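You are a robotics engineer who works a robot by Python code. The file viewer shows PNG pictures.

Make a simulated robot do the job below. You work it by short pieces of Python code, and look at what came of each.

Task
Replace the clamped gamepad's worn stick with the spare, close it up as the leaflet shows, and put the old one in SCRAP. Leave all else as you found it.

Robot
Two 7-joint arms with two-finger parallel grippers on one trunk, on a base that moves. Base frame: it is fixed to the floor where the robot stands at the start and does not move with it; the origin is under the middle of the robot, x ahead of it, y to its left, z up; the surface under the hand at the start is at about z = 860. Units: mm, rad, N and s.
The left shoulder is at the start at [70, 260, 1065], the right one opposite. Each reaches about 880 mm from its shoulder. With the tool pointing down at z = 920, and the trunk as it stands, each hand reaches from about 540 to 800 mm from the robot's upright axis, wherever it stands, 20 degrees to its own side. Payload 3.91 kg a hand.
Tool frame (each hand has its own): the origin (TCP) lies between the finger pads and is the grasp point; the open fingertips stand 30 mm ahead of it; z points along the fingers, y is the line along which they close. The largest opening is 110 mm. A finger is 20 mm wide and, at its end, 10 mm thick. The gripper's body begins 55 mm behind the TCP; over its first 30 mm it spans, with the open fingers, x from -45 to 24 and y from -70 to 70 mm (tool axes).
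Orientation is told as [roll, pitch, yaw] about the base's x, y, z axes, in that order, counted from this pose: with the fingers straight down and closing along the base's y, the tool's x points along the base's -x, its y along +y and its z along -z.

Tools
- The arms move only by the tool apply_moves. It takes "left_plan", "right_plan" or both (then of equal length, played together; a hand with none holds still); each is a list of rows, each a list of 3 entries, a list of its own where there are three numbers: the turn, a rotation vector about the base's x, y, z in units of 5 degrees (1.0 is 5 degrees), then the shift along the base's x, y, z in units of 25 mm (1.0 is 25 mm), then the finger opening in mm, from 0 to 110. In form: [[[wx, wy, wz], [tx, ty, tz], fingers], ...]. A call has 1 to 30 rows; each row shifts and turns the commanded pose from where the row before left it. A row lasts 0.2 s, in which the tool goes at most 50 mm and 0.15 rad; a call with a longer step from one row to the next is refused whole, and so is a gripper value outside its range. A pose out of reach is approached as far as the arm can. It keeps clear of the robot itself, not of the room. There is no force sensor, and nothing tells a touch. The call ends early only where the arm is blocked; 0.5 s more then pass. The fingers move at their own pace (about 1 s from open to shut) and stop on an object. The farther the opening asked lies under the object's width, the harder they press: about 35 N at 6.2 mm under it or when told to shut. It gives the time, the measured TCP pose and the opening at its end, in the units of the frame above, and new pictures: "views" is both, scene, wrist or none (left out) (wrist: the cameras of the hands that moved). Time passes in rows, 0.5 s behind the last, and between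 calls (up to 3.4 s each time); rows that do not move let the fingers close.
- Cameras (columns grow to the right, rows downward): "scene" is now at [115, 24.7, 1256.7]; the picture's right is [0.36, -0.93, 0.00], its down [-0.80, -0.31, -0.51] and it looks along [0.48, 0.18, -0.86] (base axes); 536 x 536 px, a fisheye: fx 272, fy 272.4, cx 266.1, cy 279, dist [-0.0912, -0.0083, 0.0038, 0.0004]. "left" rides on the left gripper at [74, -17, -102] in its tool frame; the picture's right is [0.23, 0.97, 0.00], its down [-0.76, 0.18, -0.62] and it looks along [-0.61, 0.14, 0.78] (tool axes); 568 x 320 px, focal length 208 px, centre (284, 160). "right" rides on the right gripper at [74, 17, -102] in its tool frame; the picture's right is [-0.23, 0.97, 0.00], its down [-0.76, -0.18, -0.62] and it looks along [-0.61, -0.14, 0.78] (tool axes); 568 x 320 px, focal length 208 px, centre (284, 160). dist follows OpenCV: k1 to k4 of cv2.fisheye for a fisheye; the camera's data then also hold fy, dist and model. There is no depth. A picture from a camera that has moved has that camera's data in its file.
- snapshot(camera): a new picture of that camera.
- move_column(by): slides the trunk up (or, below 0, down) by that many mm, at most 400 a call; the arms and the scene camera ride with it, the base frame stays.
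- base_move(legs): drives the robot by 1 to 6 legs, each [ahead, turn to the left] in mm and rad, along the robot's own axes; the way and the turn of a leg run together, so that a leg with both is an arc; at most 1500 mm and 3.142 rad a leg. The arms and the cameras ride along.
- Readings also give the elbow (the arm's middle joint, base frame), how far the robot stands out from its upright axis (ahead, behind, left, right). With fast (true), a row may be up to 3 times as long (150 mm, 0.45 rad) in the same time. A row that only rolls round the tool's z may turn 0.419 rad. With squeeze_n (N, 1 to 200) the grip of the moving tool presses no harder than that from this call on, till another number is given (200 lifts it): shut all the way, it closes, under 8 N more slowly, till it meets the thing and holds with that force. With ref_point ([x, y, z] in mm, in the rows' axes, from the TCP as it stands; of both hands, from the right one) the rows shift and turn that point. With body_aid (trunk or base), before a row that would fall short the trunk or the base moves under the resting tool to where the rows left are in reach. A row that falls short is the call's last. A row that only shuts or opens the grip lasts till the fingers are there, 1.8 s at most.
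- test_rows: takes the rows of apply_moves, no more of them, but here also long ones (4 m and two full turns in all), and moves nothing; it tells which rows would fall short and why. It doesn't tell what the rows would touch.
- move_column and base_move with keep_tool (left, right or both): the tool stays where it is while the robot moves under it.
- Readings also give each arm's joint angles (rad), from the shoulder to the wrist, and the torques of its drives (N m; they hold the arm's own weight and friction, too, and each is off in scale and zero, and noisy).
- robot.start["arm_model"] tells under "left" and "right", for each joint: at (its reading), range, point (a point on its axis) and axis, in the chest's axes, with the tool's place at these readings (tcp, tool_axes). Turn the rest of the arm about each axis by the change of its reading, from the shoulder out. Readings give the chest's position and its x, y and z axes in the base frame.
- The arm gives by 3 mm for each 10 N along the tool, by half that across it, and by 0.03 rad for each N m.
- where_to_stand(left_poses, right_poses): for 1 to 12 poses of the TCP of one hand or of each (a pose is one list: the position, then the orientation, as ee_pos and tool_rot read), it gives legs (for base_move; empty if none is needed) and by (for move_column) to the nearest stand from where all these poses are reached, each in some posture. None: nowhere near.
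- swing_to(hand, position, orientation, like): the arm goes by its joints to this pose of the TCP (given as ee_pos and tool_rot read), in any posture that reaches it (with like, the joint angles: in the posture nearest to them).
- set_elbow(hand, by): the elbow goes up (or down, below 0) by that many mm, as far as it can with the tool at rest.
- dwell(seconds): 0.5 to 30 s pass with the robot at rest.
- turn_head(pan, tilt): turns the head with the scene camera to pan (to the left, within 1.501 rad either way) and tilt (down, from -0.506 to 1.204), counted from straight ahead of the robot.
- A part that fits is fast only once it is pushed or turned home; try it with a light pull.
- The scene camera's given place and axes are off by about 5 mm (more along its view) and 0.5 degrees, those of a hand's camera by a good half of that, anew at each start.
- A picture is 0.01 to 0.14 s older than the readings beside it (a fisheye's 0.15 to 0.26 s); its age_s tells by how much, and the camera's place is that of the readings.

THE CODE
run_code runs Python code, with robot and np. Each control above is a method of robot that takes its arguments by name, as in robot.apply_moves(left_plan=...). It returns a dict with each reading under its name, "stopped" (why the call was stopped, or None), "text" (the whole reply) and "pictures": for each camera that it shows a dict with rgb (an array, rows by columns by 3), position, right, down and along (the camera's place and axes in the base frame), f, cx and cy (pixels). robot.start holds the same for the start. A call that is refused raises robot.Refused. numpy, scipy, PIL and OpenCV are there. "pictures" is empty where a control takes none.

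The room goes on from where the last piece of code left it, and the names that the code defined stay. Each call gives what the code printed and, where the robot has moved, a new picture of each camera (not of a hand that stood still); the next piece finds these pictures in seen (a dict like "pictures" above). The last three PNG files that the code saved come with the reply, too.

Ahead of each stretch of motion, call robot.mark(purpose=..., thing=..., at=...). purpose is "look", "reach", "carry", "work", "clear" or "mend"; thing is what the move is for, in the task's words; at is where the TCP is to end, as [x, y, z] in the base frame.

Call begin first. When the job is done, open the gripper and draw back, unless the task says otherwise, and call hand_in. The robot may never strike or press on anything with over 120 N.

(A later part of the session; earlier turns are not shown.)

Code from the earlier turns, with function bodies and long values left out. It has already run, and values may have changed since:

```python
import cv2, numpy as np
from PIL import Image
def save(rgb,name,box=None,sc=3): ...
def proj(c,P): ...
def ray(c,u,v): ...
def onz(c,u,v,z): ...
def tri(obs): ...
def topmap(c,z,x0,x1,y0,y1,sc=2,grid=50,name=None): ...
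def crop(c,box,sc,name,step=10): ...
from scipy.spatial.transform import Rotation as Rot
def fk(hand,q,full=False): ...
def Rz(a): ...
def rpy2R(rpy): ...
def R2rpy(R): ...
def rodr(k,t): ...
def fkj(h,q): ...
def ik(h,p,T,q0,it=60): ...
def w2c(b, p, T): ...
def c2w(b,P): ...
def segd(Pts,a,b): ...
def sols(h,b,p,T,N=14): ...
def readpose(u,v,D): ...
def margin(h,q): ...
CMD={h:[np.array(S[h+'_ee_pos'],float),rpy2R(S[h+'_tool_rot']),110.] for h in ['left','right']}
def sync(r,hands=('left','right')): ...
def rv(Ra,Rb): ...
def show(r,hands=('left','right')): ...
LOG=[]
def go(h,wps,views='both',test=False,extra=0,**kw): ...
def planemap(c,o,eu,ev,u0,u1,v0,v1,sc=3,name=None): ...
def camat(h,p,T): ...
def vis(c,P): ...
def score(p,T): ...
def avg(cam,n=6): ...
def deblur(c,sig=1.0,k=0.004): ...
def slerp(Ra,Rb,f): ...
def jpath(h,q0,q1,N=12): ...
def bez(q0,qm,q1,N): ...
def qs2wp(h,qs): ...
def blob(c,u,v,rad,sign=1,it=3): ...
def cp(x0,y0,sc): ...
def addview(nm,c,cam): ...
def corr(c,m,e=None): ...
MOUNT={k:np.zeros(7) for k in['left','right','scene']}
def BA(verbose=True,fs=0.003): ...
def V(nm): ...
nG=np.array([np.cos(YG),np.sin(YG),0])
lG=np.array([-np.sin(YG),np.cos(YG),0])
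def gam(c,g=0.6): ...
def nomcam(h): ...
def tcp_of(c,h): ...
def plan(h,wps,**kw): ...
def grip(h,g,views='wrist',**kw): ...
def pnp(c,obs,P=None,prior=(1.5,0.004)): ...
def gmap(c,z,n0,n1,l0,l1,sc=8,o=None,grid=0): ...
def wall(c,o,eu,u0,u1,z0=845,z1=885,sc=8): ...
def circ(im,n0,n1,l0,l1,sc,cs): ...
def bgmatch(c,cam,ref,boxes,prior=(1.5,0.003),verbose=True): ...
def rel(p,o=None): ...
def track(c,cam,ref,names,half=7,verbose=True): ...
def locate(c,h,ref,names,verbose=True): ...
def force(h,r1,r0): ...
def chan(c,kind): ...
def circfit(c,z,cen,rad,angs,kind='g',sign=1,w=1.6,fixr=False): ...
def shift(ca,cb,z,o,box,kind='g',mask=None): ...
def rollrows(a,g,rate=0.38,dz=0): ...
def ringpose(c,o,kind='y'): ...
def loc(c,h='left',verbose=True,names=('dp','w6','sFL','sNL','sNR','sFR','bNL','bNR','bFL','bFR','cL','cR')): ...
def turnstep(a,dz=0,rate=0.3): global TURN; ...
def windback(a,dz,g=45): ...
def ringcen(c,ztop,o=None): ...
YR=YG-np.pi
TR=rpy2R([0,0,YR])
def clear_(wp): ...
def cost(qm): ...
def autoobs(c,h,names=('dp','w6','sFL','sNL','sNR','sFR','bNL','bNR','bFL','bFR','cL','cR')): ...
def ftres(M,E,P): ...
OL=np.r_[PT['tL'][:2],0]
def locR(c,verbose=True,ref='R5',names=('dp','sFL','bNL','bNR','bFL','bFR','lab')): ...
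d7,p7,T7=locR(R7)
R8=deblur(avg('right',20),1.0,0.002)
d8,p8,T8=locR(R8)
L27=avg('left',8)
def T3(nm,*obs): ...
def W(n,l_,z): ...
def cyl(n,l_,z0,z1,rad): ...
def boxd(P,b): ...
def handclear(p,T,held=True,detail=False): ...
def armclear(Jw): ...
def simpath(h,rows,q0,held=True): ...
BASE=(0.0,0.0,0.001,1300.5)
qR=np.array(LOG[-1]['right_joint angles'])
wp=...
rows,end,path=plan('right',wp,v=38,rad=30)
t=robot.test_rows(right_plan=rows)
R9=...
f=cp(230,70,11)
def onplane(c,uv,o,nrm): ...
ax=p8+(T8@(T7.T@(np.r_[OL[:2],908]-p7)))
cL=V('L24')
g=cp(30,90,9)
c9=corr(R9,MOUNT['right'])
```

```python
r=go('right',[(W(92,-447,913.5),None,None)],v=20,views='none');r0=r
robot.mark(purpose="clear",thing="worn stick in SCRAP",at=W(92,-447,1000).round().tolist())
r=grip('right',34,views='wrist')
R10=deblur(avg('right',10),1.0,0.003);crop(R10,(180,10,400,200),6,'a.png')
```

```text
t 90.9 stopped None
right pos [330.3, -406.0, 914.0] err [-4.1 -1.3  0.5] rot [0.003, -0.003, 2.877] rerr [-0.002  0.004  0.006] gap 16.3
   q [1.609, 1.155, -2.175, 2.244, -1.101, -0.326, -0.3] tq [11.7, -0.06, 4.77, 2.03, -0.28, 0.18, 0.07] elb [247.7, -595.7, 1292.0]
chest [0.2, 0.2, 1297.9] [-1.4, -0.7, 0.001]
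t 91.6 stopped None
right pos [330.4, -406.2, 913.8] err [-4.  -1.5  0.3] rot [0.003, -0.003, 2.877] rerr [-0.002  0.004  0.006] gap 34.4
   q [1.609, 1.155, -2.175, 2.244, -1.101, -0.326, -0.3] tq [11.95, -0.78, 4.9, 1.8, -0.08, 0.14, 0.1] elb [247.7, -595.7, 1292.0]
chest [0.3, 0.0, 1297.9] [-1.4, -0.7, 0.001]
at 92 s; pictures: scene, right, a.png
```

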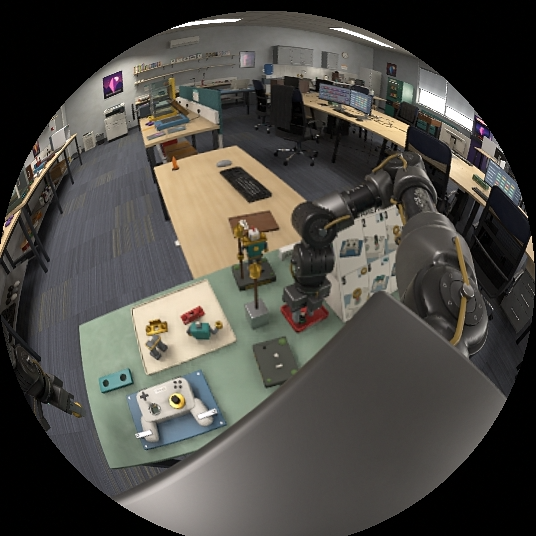

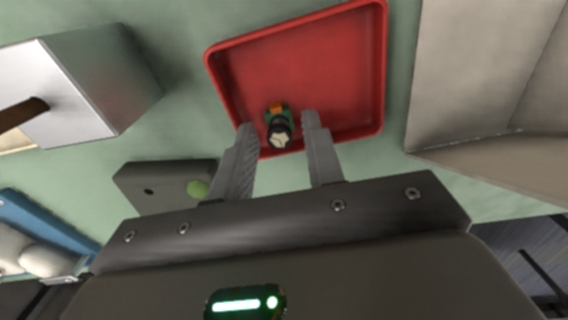

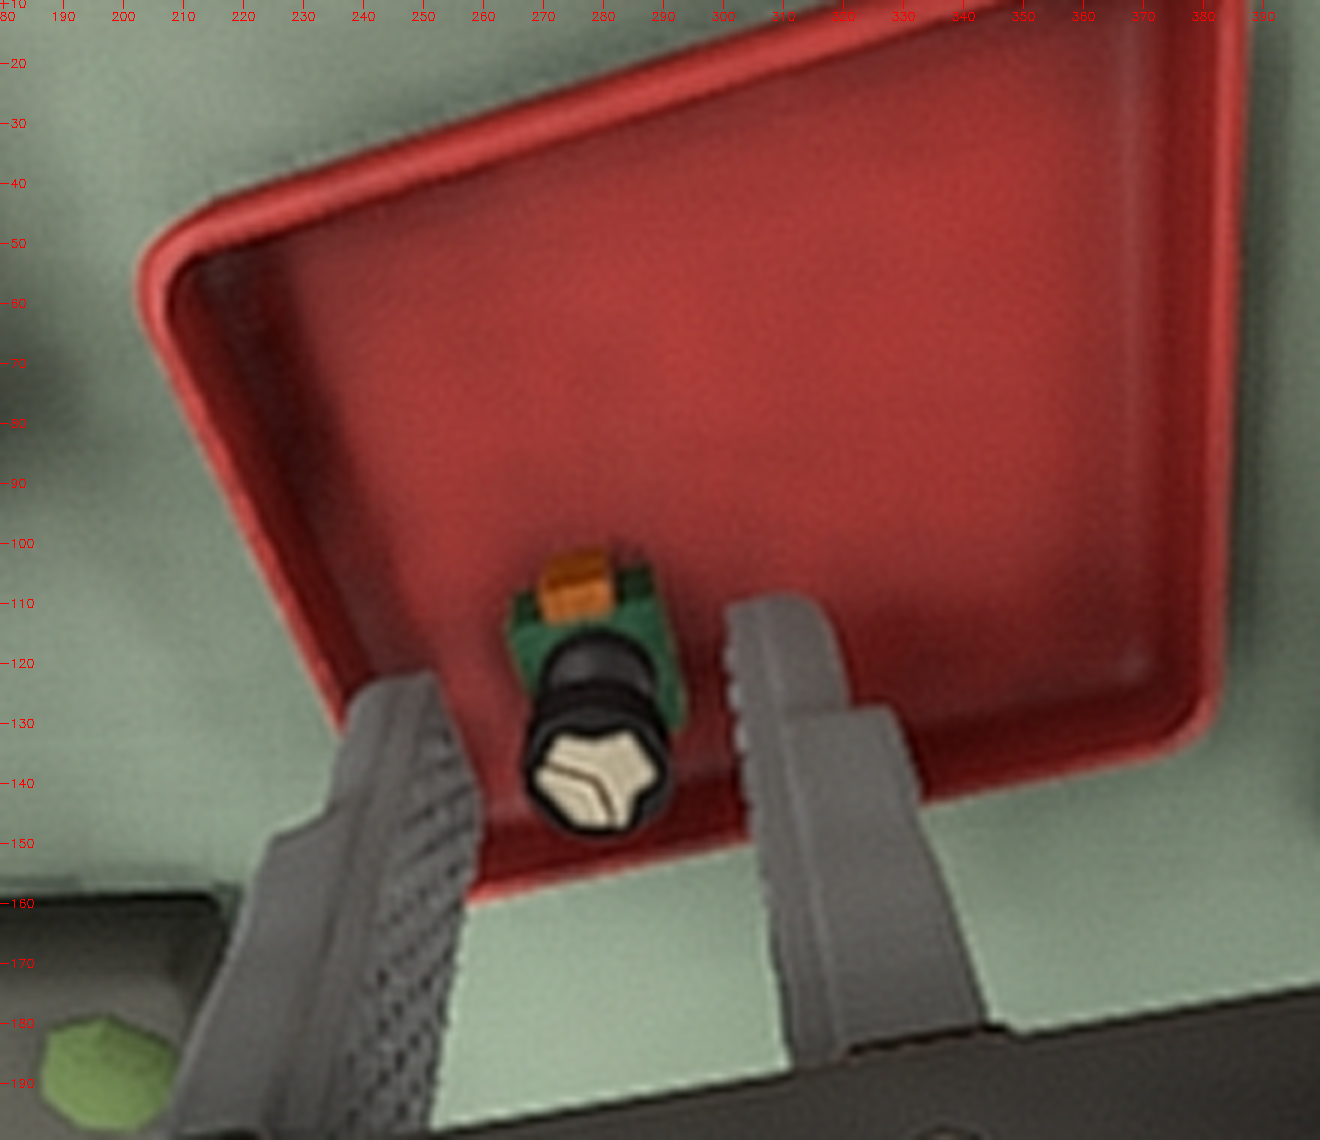

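```python
qR=np.array(LOG[-1]['right_joint angles'])
YS=-5.24
wpS=[(W(92,-447,1090),TR,None),(W(130,-452,1125),rpy2R([0,0,-3.6]),None),(W(230,-495,1125),rpy2R([0,0,-4.2]),None),(W(290,-640,1110),rpy2R([0,0,-4.9]),None),(W(295,-690,1010),rpy2R([0,0,YS]),None)]
rows,end,path=plan('right',wpS,v=38,w=0.14,rad=30)
for o in simpath('right',rows,qR,False):print(*o)
print(len(rows),robot.test_rows(right_plan=rows)['text'])
rows2,_,_=plan('right',wpS+[(W(293,-699,913),None,None)],v=45,w=0.149,rad=30);print(len(rows2),robot.test_rows(right_plan=rows2)['text'])
for s_ in sols('right',BASE,W(293,-699,913),rpy2R([0,0,YS]),25):print(round(armclear(s_[2])),s_[1].round(2),s_[2][3].round())
```

```text
[  92. -447.  926.] 27 61 [ 1.64  1.16 -2.17  2.26 -1.13 -0.31 -0.28]
[  92. -447.  961.] 27 75 [ 1.74  1.18 -2.14  2.33 -1.22 -0.23 -0.21]
[  92. -447.  998.] 27 99 [ 1.85  1.2  -2.11  2.39 -1.3  -0.13 -0.16]
[  92. -447. 1035.] 27 124 [ 1.96  1.21 -2.07  2.44 -1.38 -0.01 -0.11]
[  93. -447. 1072.] 50 148 [ 2.07  1.22 -2.03  2.46 -1.45  0.11 -0.09]
[ 108. -449. 1103.] 65 165 [ 2.23  1.19 -2.11  2.41 -1.45  0.21 -0.06]
[ 133. -454. 1121.] 65 171 [ 2.31  1.16 -2.17  2.3  -1.46  0.26 -0.02]
[ 157. -463. 1125.] 57 167 [ 2.31  1.15 -2.2   2.19 -1.46  0.26  0.01]
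[ 180. -473. 1125.] 48 162 [ 2.3   1.13 -2.22  2.08 -1.45  0.26  0.05]
[ 203. -483. 1125.] 42 160 [ 2.28  1.11 -2.23  1.97 -1.45  0.26  0.1 ]
[ 224. -496. 1125.] 43 159 [ 2.26  1.1  -2.24  1.86 -1.45  0.27  0.14]
[ 240. -518. 1123.] 40 157 [ 2.25  1.1  -2.26  1.75 -1.45  0.27  0.16]
[ 251. -547. 1120.] 44 155 [ 2.25  1.12 -2.29  1.65 -1.46  0.27  0.18]
[ 263. -575. 1117.] 48 157 [ 2.24  1.12 -2.32  1.53 -1.45  0.28  0.2 ]
[ 275. -604. 1114.] 47 160 [ 2.22  1.12 -2.34  1.4  -1.45  0.29  0.21]
[ 286. -631. 1107.] 48 160 [ 2.18  1.11 -2.36  1.26 -1.43  0.32  0.23]
[ 291. -652. 1085.] 41 144 [ 2.12  1.11 -2.37  1.18 -1.38  0.33  0.28]
[ 293. -669. 1052.] 38 120 [ 2.02  1.12 -2.36  1.12 -1.31  0.34  0.35]
[ 294. -684. 1021.] 38 101 [ 1.92  1.12 -2.35  1.05 -1.23  0.36  0.42]
[ 295. -690. 1010.] 38 95 [ 1.88  1.11 -2.35  1.02 -1.21  0.37  0.45]
20 every row is in reach
21 every row is in reach
50 [ 1.67  1.04 -2.53  0.96 -0.82  0.5   0.62] [ 278. -577. 1295.]
50 [ 1.63  1.05 -2.44  0.94 -0.88  0.47  0.57] [ 276. -579. 1289.]
50 [ 1.64  1.05 -2.46  0.94 -0.86  0.48  0.59] [ 277. -578. 1291.]
50 [ 1.64  1.05 -2.46  0.94 -0.87  0.48  0.58] [ 277. -578. 1291.]
50 [ 1.64  1.05 -2.46  0.94 -0.87  0.48  0.58] [ 277. -578. 1291.]
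50 [ 1.64  1.05 -2.45  0.94 -0.87  0.48  0.58] [ 277. -579. 1290.]
50 [ 1.67  1.04 -2.53  0.96 -0.82  0.5   0.62] [ 279. -577. 1295.]
50 [ 1.66  1.04 -2.52  0.95 -0.83  0.5   0.62] [ 278. -577. 1294.]
50 [ 1.66  1.04 -2.52  0.96 -0.82  0.5   0.62] [ 278. -577. 1295.]
50 [ 1.68  1.04 -2.56  0.97 -0.8   0.51  0.64] [ 279. -577. 1297.]
49 [ 1.58  1.06 -2.32  0.9  -0.95  0.44  0.51] [ 274. -580. 1282.]
49 [ 1.56  1.07 -2.27  0.89 -0.98  0.42  0.48] [ 273. -580. 1279.]
48 [ 1.5   1.08 -2.13  0.85 -1.06  0.37  0.41] [ 271. -581. 1271.]
46 [ 1.42  1.08 -1.94  0.8  -1.15  0.29  0.32] [ 270. -581. 1259.]
at 92 s; pictures: scene
```

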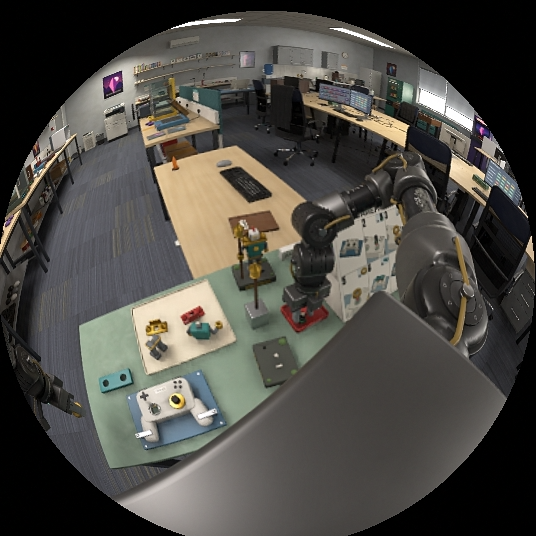

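```python
robot.mark(purpose="reach",thing="spare stick",at=W(293,-699,913).round().tolist())
wpS[-1]=(W(296,-696,1000),rpy2R([0,0,YS]),None)
r=go('right',wpS,v=38,w=0.14,rad=30)
R11=deblur(avg('right',20),1.0,0.002);P11=avg('scene',4);save(R11['rgb'],'a.png',None,2.5);crop(P11,(220,130,460,360),5,'b.png')
c11=corr(R11,MOUNT['right']);Image.fromarray(np.hstack([gmap(gam(c11,0.7),z,-30,30,-30,30,11,W(293,-699,0),5) for z in(875,898)])).save('c.png')
```

```text
t 96.3 stopped None
right pos [465.3, -700.2, 1000.2] err [ 1.  -1.   0.2] rot [0.001, -0.003, 1.05] rerr [ 0.003 -0.001  0.007] gap 34.4
   q [1.84, 1.108, -2.313, 0.967, -1.215, 0.38, 0.407] tq [16.43, -5.26, 4.45, -2.66, 0.01, 0.05, 0.14] elb [256.7, -588.8, 1325.5]
chest [-0.2, -0.6, 1295.7] [-1.4, -0.7, 0.001]
at 96 s; pictures: scene, right, a.png, b.png, c.png
```

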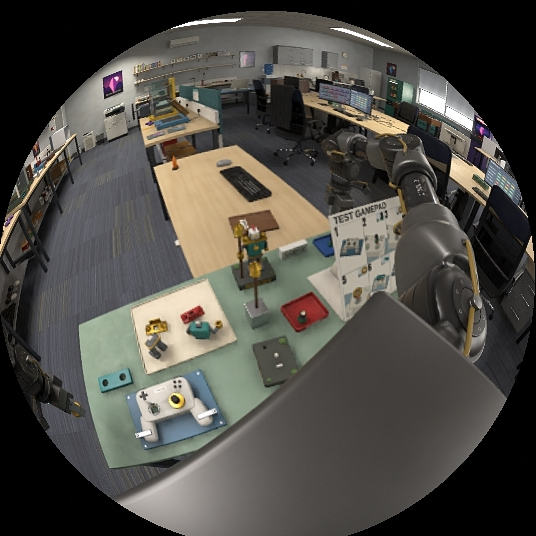

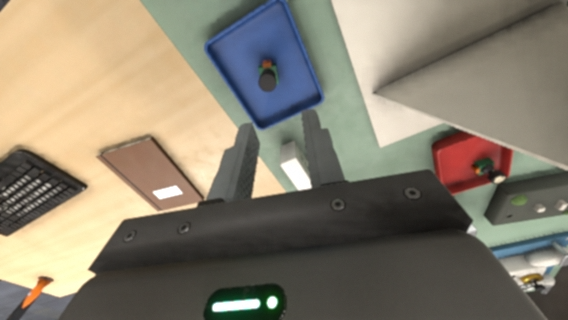

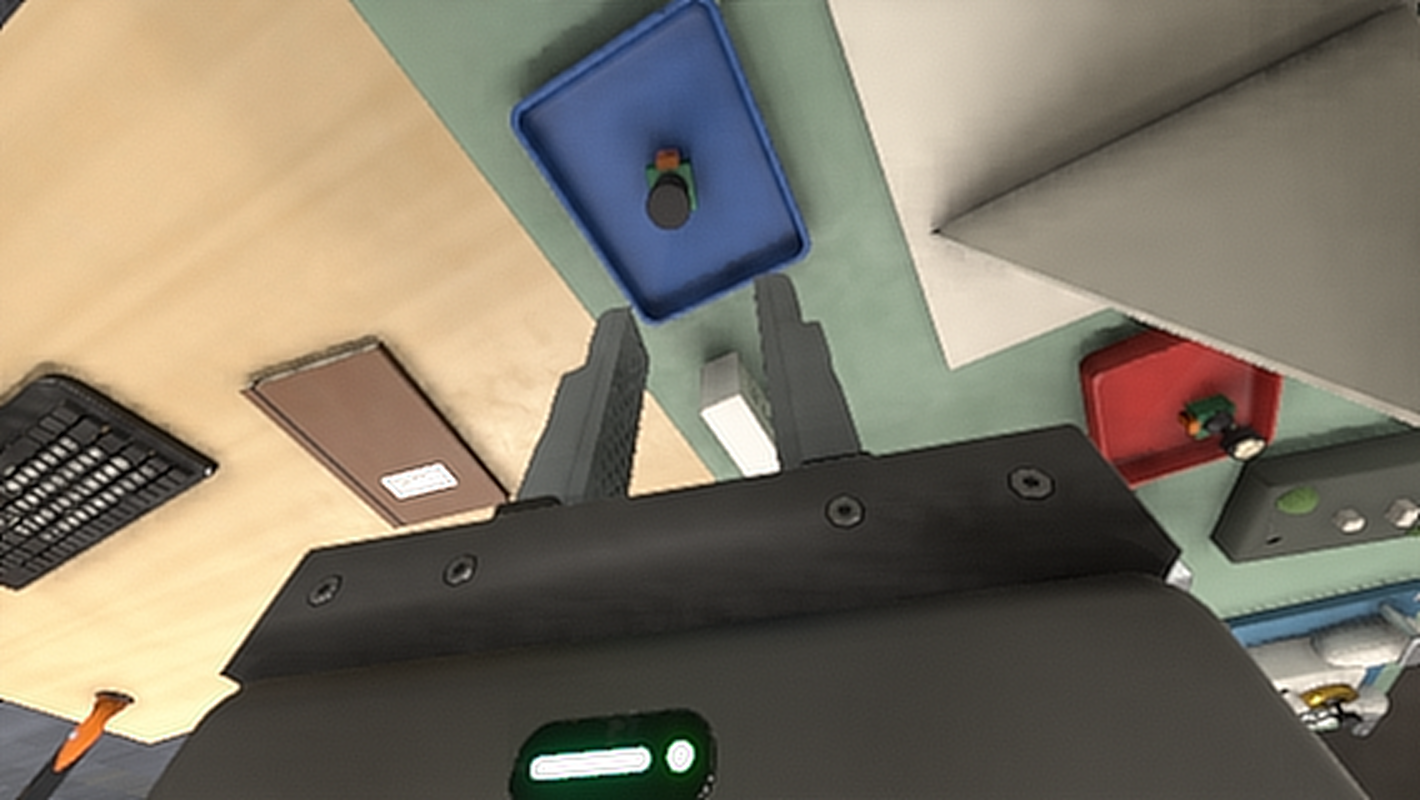

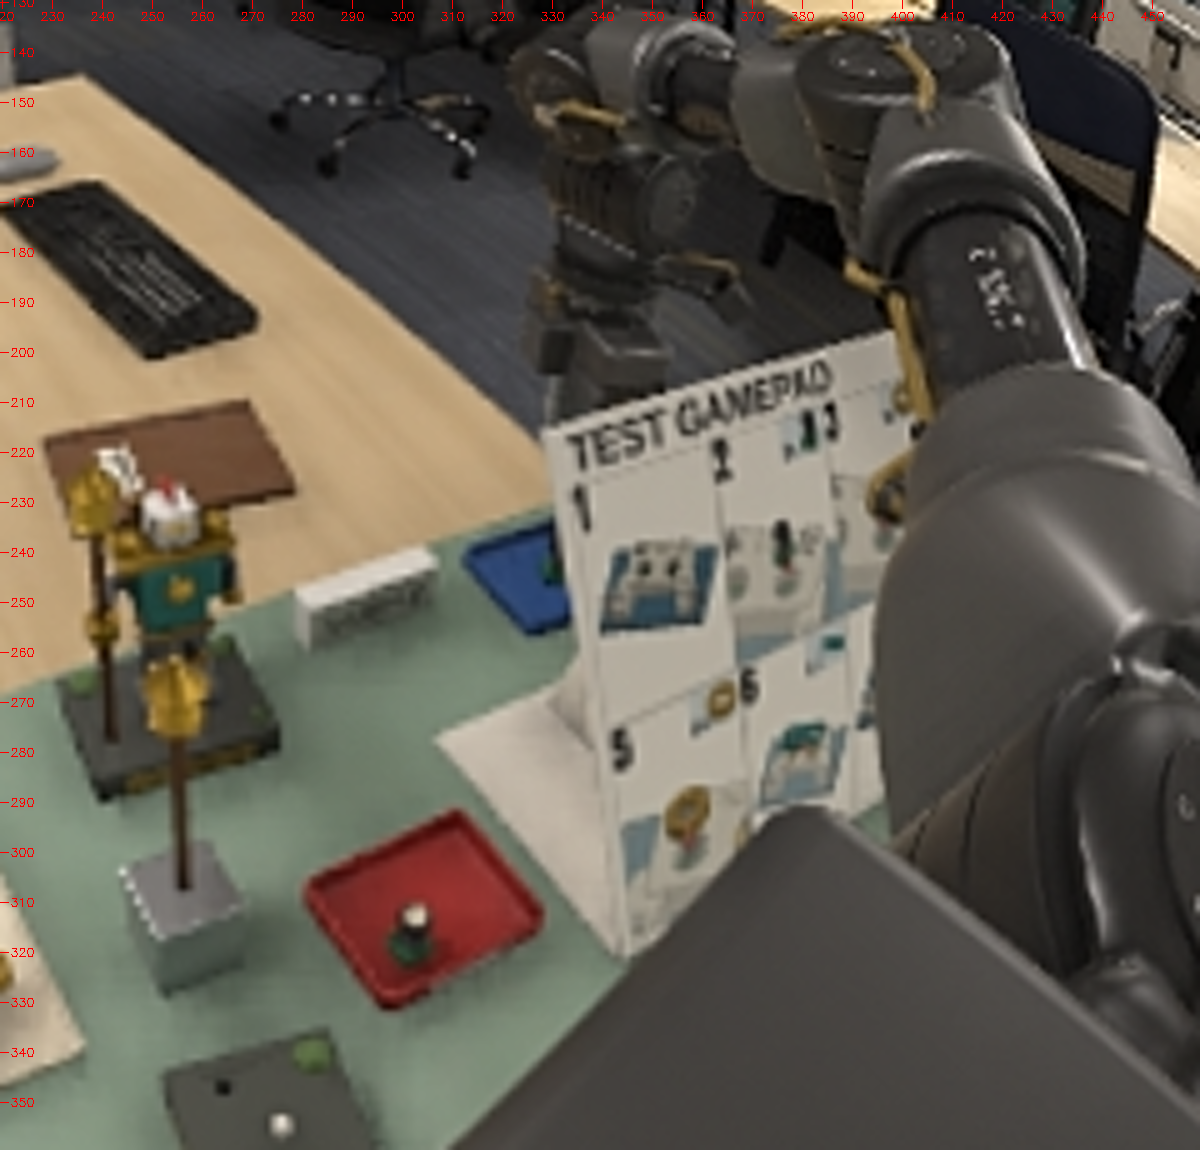

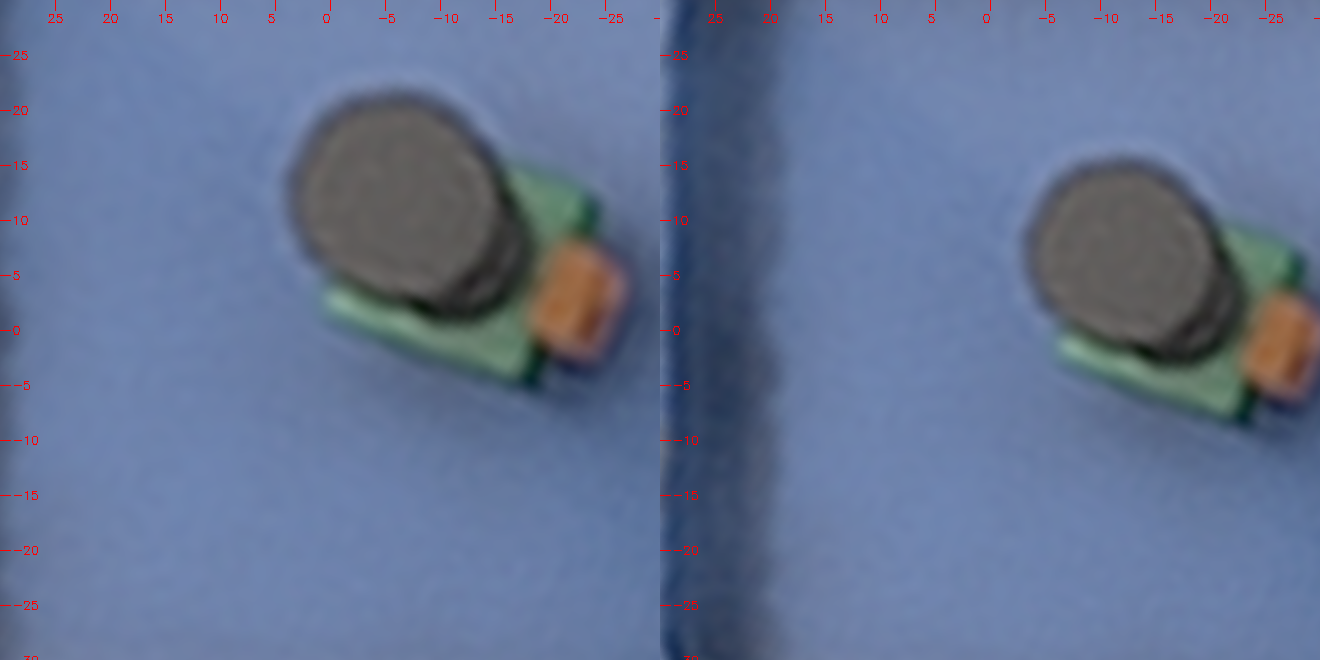

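```python
p,T=tcp_of(c11,'right');print(rel(p),rel(CMD['right'][0]),R2rpy(T))
YS=YR-np.radians(109)
r=go('right',[(W(300,-710.5,975),rpy2R([0,0,YS]),30),(W(300,-710.5,940),None,30)],v=20,rad=10)
R12=deblur(avg('right',20),1.0,0.002);c12=corr(R12,MOUNT['right']);p,T=tcp_of(c12,'right');print(rel(p),R2rpy(T))
def toolmap(c,zt,x0,x1,y0,y1,sc,h='right'):
    """picture mapped on the plane z=zt of the tool frame; up is tool +x, right is tool +y"""
    cc=corr(nomcam(h),MOUNT[h]);cc['rgb']=c['rgb'];im=planemap(cc,np.array([0,0,zt]),np.array([0,1.,0]),np.array([1.,0,0]),y0,y1,x0,x1,sc).copy()
    for x in np.arange(np.ceil(x0/5)*5,x1,5):
        Y=int(round((x1-x)*sc));cv2.line(im,(0,Y),(10,Y),(255,0,0),1);cv2.putText(im,str(int(x)),(12,Y+4),0,0.4,(255,0,0),1)
    for y in np.arange(np.ceil(y0/5)*5,y1,5):
        X=int(round((y-y0)*sc));cv2.line(im,(X,0),(X,10),(255,0,0),1);cv2.putText(im,str(int(y)),(X-8,22),0,0.4,(255,0,0),1)
    return im
dz=p[2]-913.8
Image.fromarray(np.hstack([toolmap(gam(R10,0.7),38,-26,24,-22,22,14),toolmap(gam(R12,0.7),38+dz,-26,24,-22,22,14)])).save('a.png')
P12=avg('scene',3);crop(P12,(280,130,440,290),7,'b.png')
```

```text
[ 294.12 -696.29  997.  ] [ 296. -696. 1000.] [ 0.003 -0.005  1.047]
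t 97.7 stopped None
right pos [463.7, -713.4, 937.8] err [-0.5  0.9 -2.2] rot [0.002, -0.004, 0.973] rerr [ 0.004 -0.001  0.005] gap 30.2
   q [1.597, 1.065, -2.213, 0.806, -1.105, 0.428, 0.438] tq [15.61, -0.52, 3.45, -2.87, 0.01, 0.07, 0.12] elb [272.2, -578.2, 1280.9]
chest [0.2, -0.6, 1295.9] [-1.4, -0.7, 0.001]
[ 298.05 -709.02  938.  ] [ 0.003 -0.004  0.972]
at 98 s; pictures: scene, right, a.png, b.png
```

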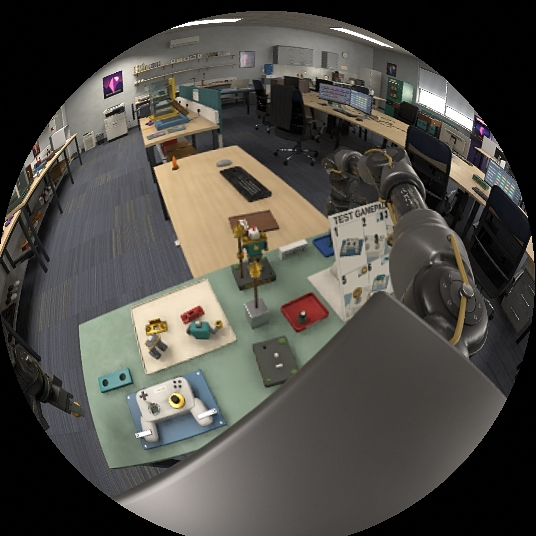

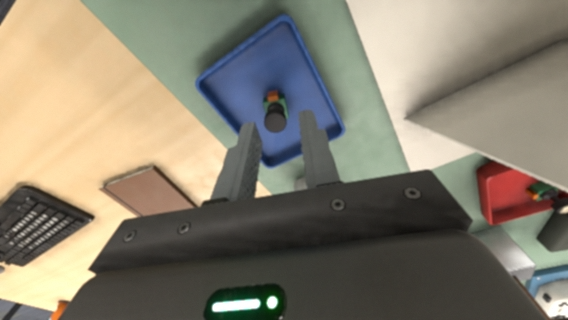

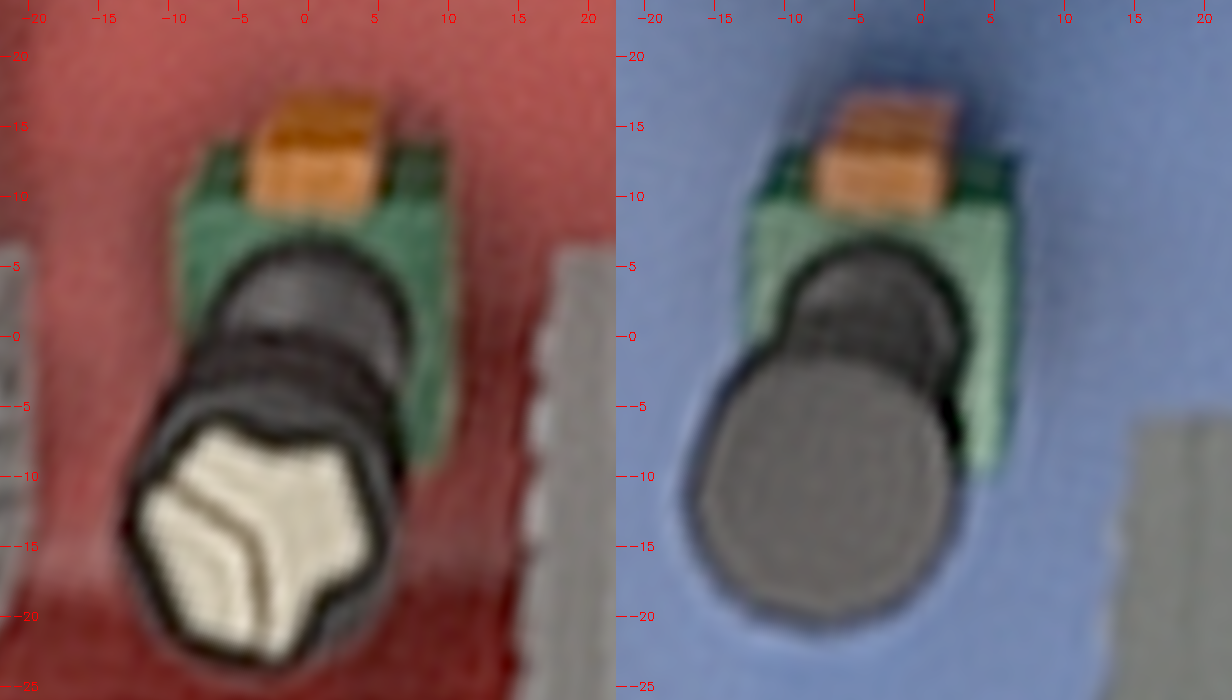

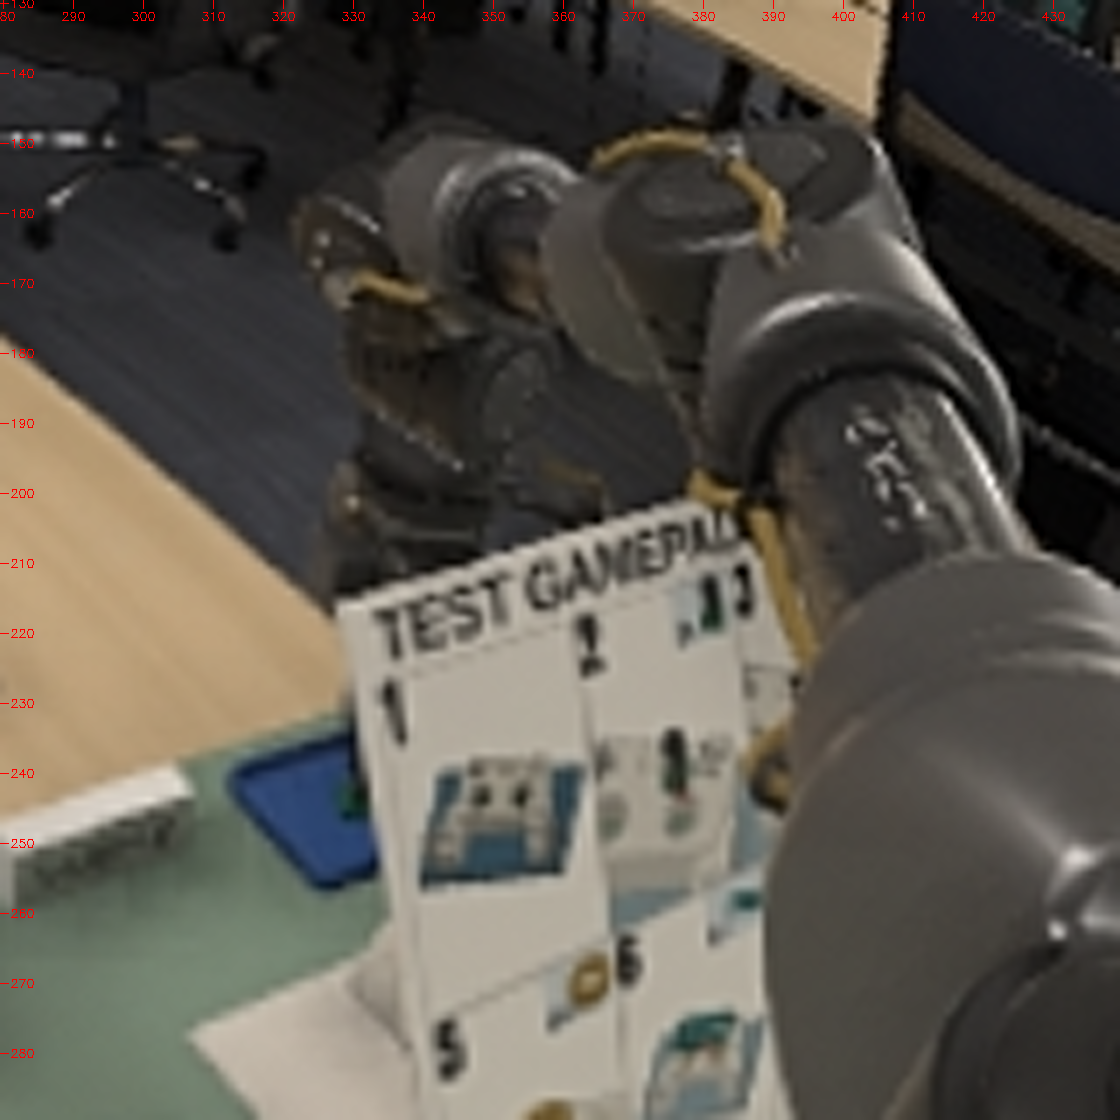

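```python
Tn=CMD['right'][1]
tgt=CMD['right'][0]+Tn@[0,-3.5,0]
r=go('right',[(tgt+[0,0,-6],None,None),(tgt+[0,0,-24.2],None,None)],v=10,rad=4,views='wrist')
R13=deblur(avg('right',20),1.0,0.002);c13=corr(R13,MOUNT['right']);p,T=tcp_of(c13,'right');print(rel(p),R2rpy(T))
Image.fromarray(np.hstack([toolmap(gam(R10,0.7),38,-26,24,-22,22,14),toolmap(gam(R13,0.7),38,-26,24,-22,22,14)])).save('a.png')
```

```text
t 99.0 stopped None
right pos [467.1, -715.7, 915.0] err [-0.   0.6 -0.8] rot [0.002, -0.004, 0.973] rerr [ 0.004 -0.001  0.005] gap 30.2
   q [1.51, 1.026, -2.208, 0.73, -1.045, 0.475, 0.442] tq [16.74, 1.59, 2.78, -3.9, 0.0, 0.21, 0.07] elb [288.3, -569.8, 1263.9]
chest [-0.2, -0.4, 1294.7] [-1.4, -0.7, 0.001]
[ 300.76 -710.92  913.98] [ 0.003 -0.003  0.972]
at 99 s; pictures: scene, right, a.png
```

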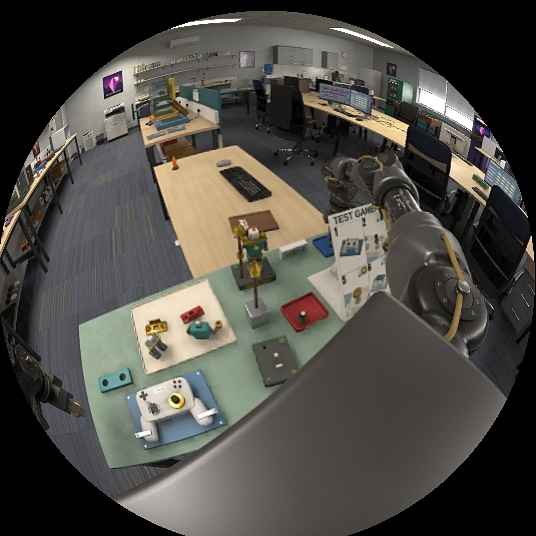

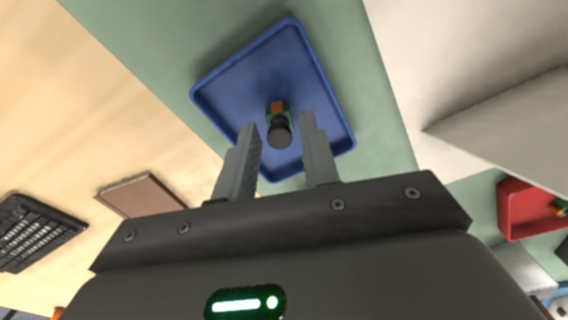

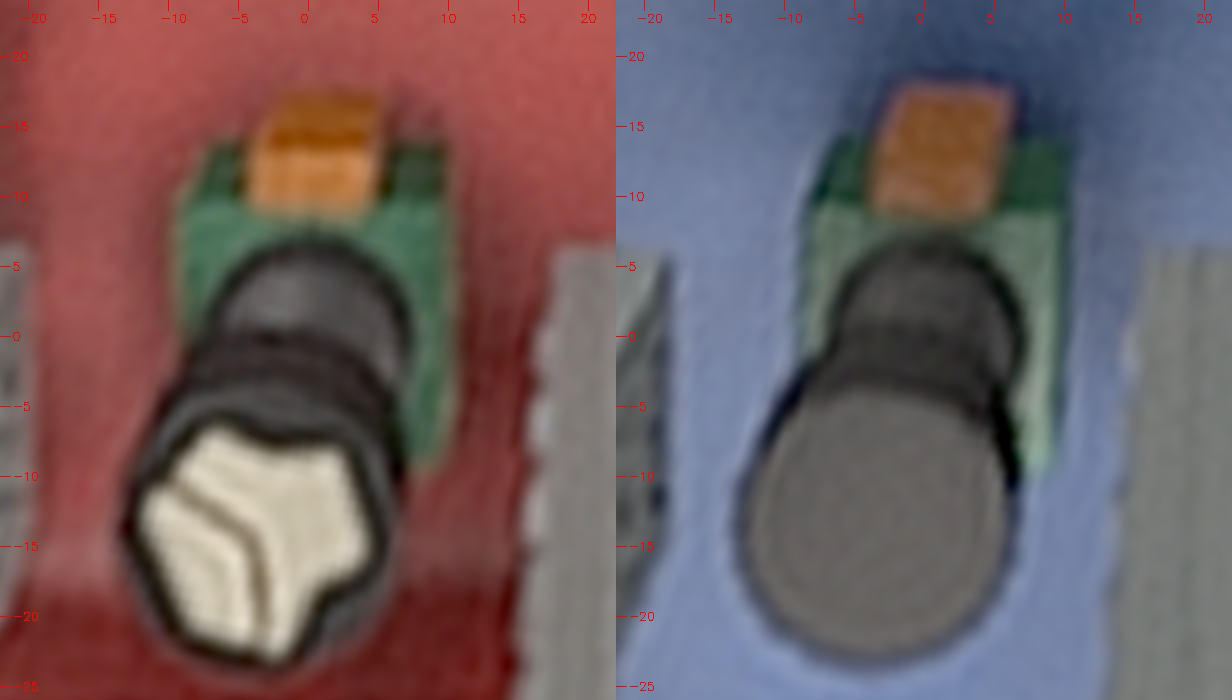

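```python
r=grip('right',0,views='none')
R14=deblur(avg('right',20),1.0,0.002)
Image.fromarray(np.hstack([toolmap(gam(R9,0.7),38,-26,24,-22,22,14),toolmap(gam(R14,0.7),38,-26,24,-22,22,14)])).save('a.png')
qR=np.array(r['right_joint angles'])
p0=CMD['right'][0]
wpB=[(np.r_[p0[:2],1030],None,None),(W(296,-670,1140),rpy2R([0,0,-5.1]),None),(W(240,-530,1175),rpy2R([0,0,-4.6]),None),(W(170,-330,1180),rpy2R([0,0,-4.05]),None),(W(60,-110,1130),rpy2R([0,0,-3.6]),None),(W(3,-6,1030),TR,None),(W(1.0,0.3,985),TR,None)]
rows,end,path=plan('right',wpB,v=45,w=0.14,rad=45)
for o in simpath('right',rows,qR,True):print(*o)
print(len(rows),robot.test_rows(right_plan=rows)['text'])
```

```text
t 99.8 stopped None
right pos [467.1, -715.8, 914.8] err [-0.   0.5 -1. ] rot [0.002, -0.005, 0.973] rerr [ 0.005 -0.001  0.005] gap 16.3
   q [1.508, 1.025, -2.21, 0.726, -1.045, 0.478, 0.44] tq [16.76, 2.13, 2.77, -3.42, -0.06, 0.15, 0.1] elb [285.1, -569.5, 1261.4]
chest [-0.7, -0.5, 1294.7] [-1.4, -0.7, 0.001]
[ 303. -712.  931.] 65 63 [ 1.54  1.03 -2.21  0.74 -1.07  0.46  0.44]
[ 303. -712.  972.] 50 87 [ 1.67  1.06 -2.23  0.8  -1.17  0.43  0.41]
[ 303. -709. 1017.] 46 106 [ 1.8   1.08 -2.25  0.83 -1.28  0.4   0.38]
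[ 301. -700. 1060.] 45 132 [ 1.93  1.09 -2.27  0.89 -1.38  0.36  0.32]
[ 298. -684. 1102.] 53 162 [ 2.08  1.08 -2.33  0.97 -1.46  0.36  0.28]
[ 292. -661. 1134.] 74 185 [ 2.24  1.06 -2.47  1.11 -1.45  0.41  0.31]
[ 279. -627. 1151.] 72 195 [ 2.36  1.06 -2.51  1.3  -1.45  0.4   0.33]
[ 263. -588. 1160.] 55 198 [ 2.42  1.06 -2.5   1.49 -1.46  0.39  0.36]
[ 248. -549. 1170.] 41 201 [ 2.46  1.05 -2.48  1.65 -1.45  0.39  0.39]
[ 232. -508. 1175.] 44 206 [ 2.47  1.02 -2.43  1.79 -1.43  0.4   0.43]
[ 217. -466. 1177.] 68 216 [ 2.45  0.98 -2.38  1.91 -1.39  0.41  0.48]
[ 203. -423. 1178.] 74 232 [ 2.42  0.92 -2.32  2.01 -1.35  0.42  0.54]
[ 188. -381. 1179.] 45 241 [ 2.4   0.85 -2.27  2.08 -1.29  0.43  0.59]
[ 172. -339. 1178.] 40 238 [ 2.36  0.76 -2.21  2.14 -1.24  0.43  0.63]
[ 154. -298. 1173.] 36 234 [ 2.33  0.68 -2.16  2.19 -1.18  0.42  0.7 ]
[ 134. -259. 1164.] 56 233 [ 2.28  0.58 -2.11  2.23 -1.13  0.4   0.77]
[ 115. -220. 1155.] 92 238 [ 2.24  0.48 -2.06  2.25 -1.08  0.37  0.83]
[  95. -180. 1146.] 130 251 [ 2.21  0.36 -2.01  2.24 -1.05  0.35  0.87]
[  75. -141. 1137.] 147 268 [ 2.18  0.25 -1.98  2.21 -1.03  0.33  0.89]
[  57. -105. 1120.] 135 284 [ 2.13  0.13 -1.96  2.17 -1.01  0.3   0.89]
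[  40.  -73. 1095.] 112 296 [ 2.08  0.02 -1.96  2.12 -1.    0.25  0.89]
[  23.  -43. 1066.] 83 277 [ 2.02 -0.08 -1.97  2.05 -0.98  0.2   0.87]
[   9.  -17. 1034.] 53 250 [ 1.95 -0.18 -2.    1.98 -0.97  0.16  0.83]
[   2.   -2. 1000.] 33 218 [ 1.88 -0.24 -2.05  1.91 -0.96  0.11  0.81]
[  1.   0. 985.] 27 204 [ 1.85 -0.26 -2.07  1.89 -0.95  0.09  0.8 ]
25 every row is in reach
at 100 s; pictures: scene, right, a.png
```

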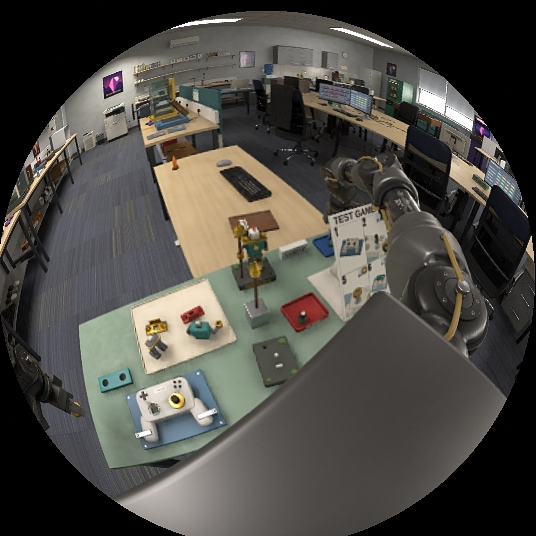

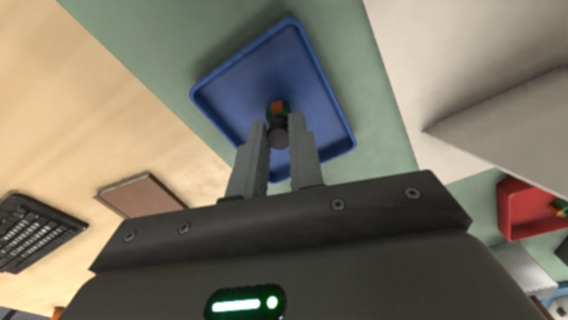

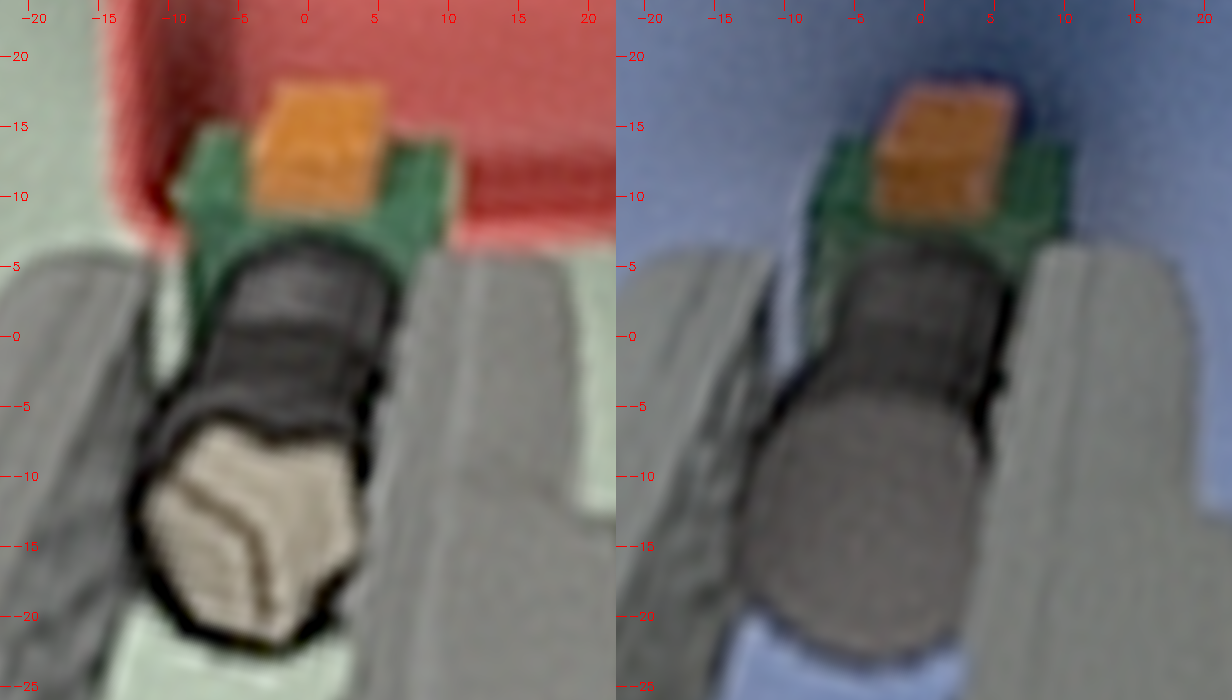

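```python
robot.mark(purpose="carry",thing="spare stick, to the gamepad's socket",at=[365,51,946])
wpB[-1]=(W(1.5,0.6,974),TR,None);wpB[-2]=(W(3,-4,1030),TR,None)
r=go('right',wpB,v=45,w=0.14,rad=45)
R15=deblur(avg('right',20),1.0,0.002);d15,p15,T15=locR(R15);L28=avg('left',10)
Image.fromarray(np.hstack([toolmap(gam(R8,0.8),38,-26,30,-22,22,14),toolmap(gam(R15,0.8),38,-26,30,-22,22,14)])).save('a.png')
Image.fromarray(np.hstack([crop(gam(c,0.7),(55,97,125,147),10,None) for c in(L27,L28)])).save('b.png')
```

```text
t 105.5 stopped None
right pos [363.4, 48.4, 971.4] err [-3.6 -2.4 -2.6] rot [0.004, 0.004, 2.872] rerr [-0.005 -0.003  0.001] gap 16.3
   q [1.831, -0.264, -2.082, 1.887, -0.949, 0.072, 0.805] tq [18.69, 4.15, 5.75, -0.72, -0.04, 0.05, 0.13] elb [420.7, -135.0, 1372.1]
chest [-0.1, -0.5, 1294.6] [-1.4, -0.7, 0.001]
pnp [ 1.89  -0.209 -0.566  0.001 -0.001  0.001] rms 0.07
['dp', 'sFL', 'bNL', 'bNR', 'bFL', 'bFR', 'lab'] tcp [ -1.73  -2.31 971.9 ] tip [ -1.67  -2.48 941.9 ] [0.005 0.002 2.873] cmd [  1.5   0.6 974. ]
at 106 s; pictures: scene, right, a.png, b.png
```

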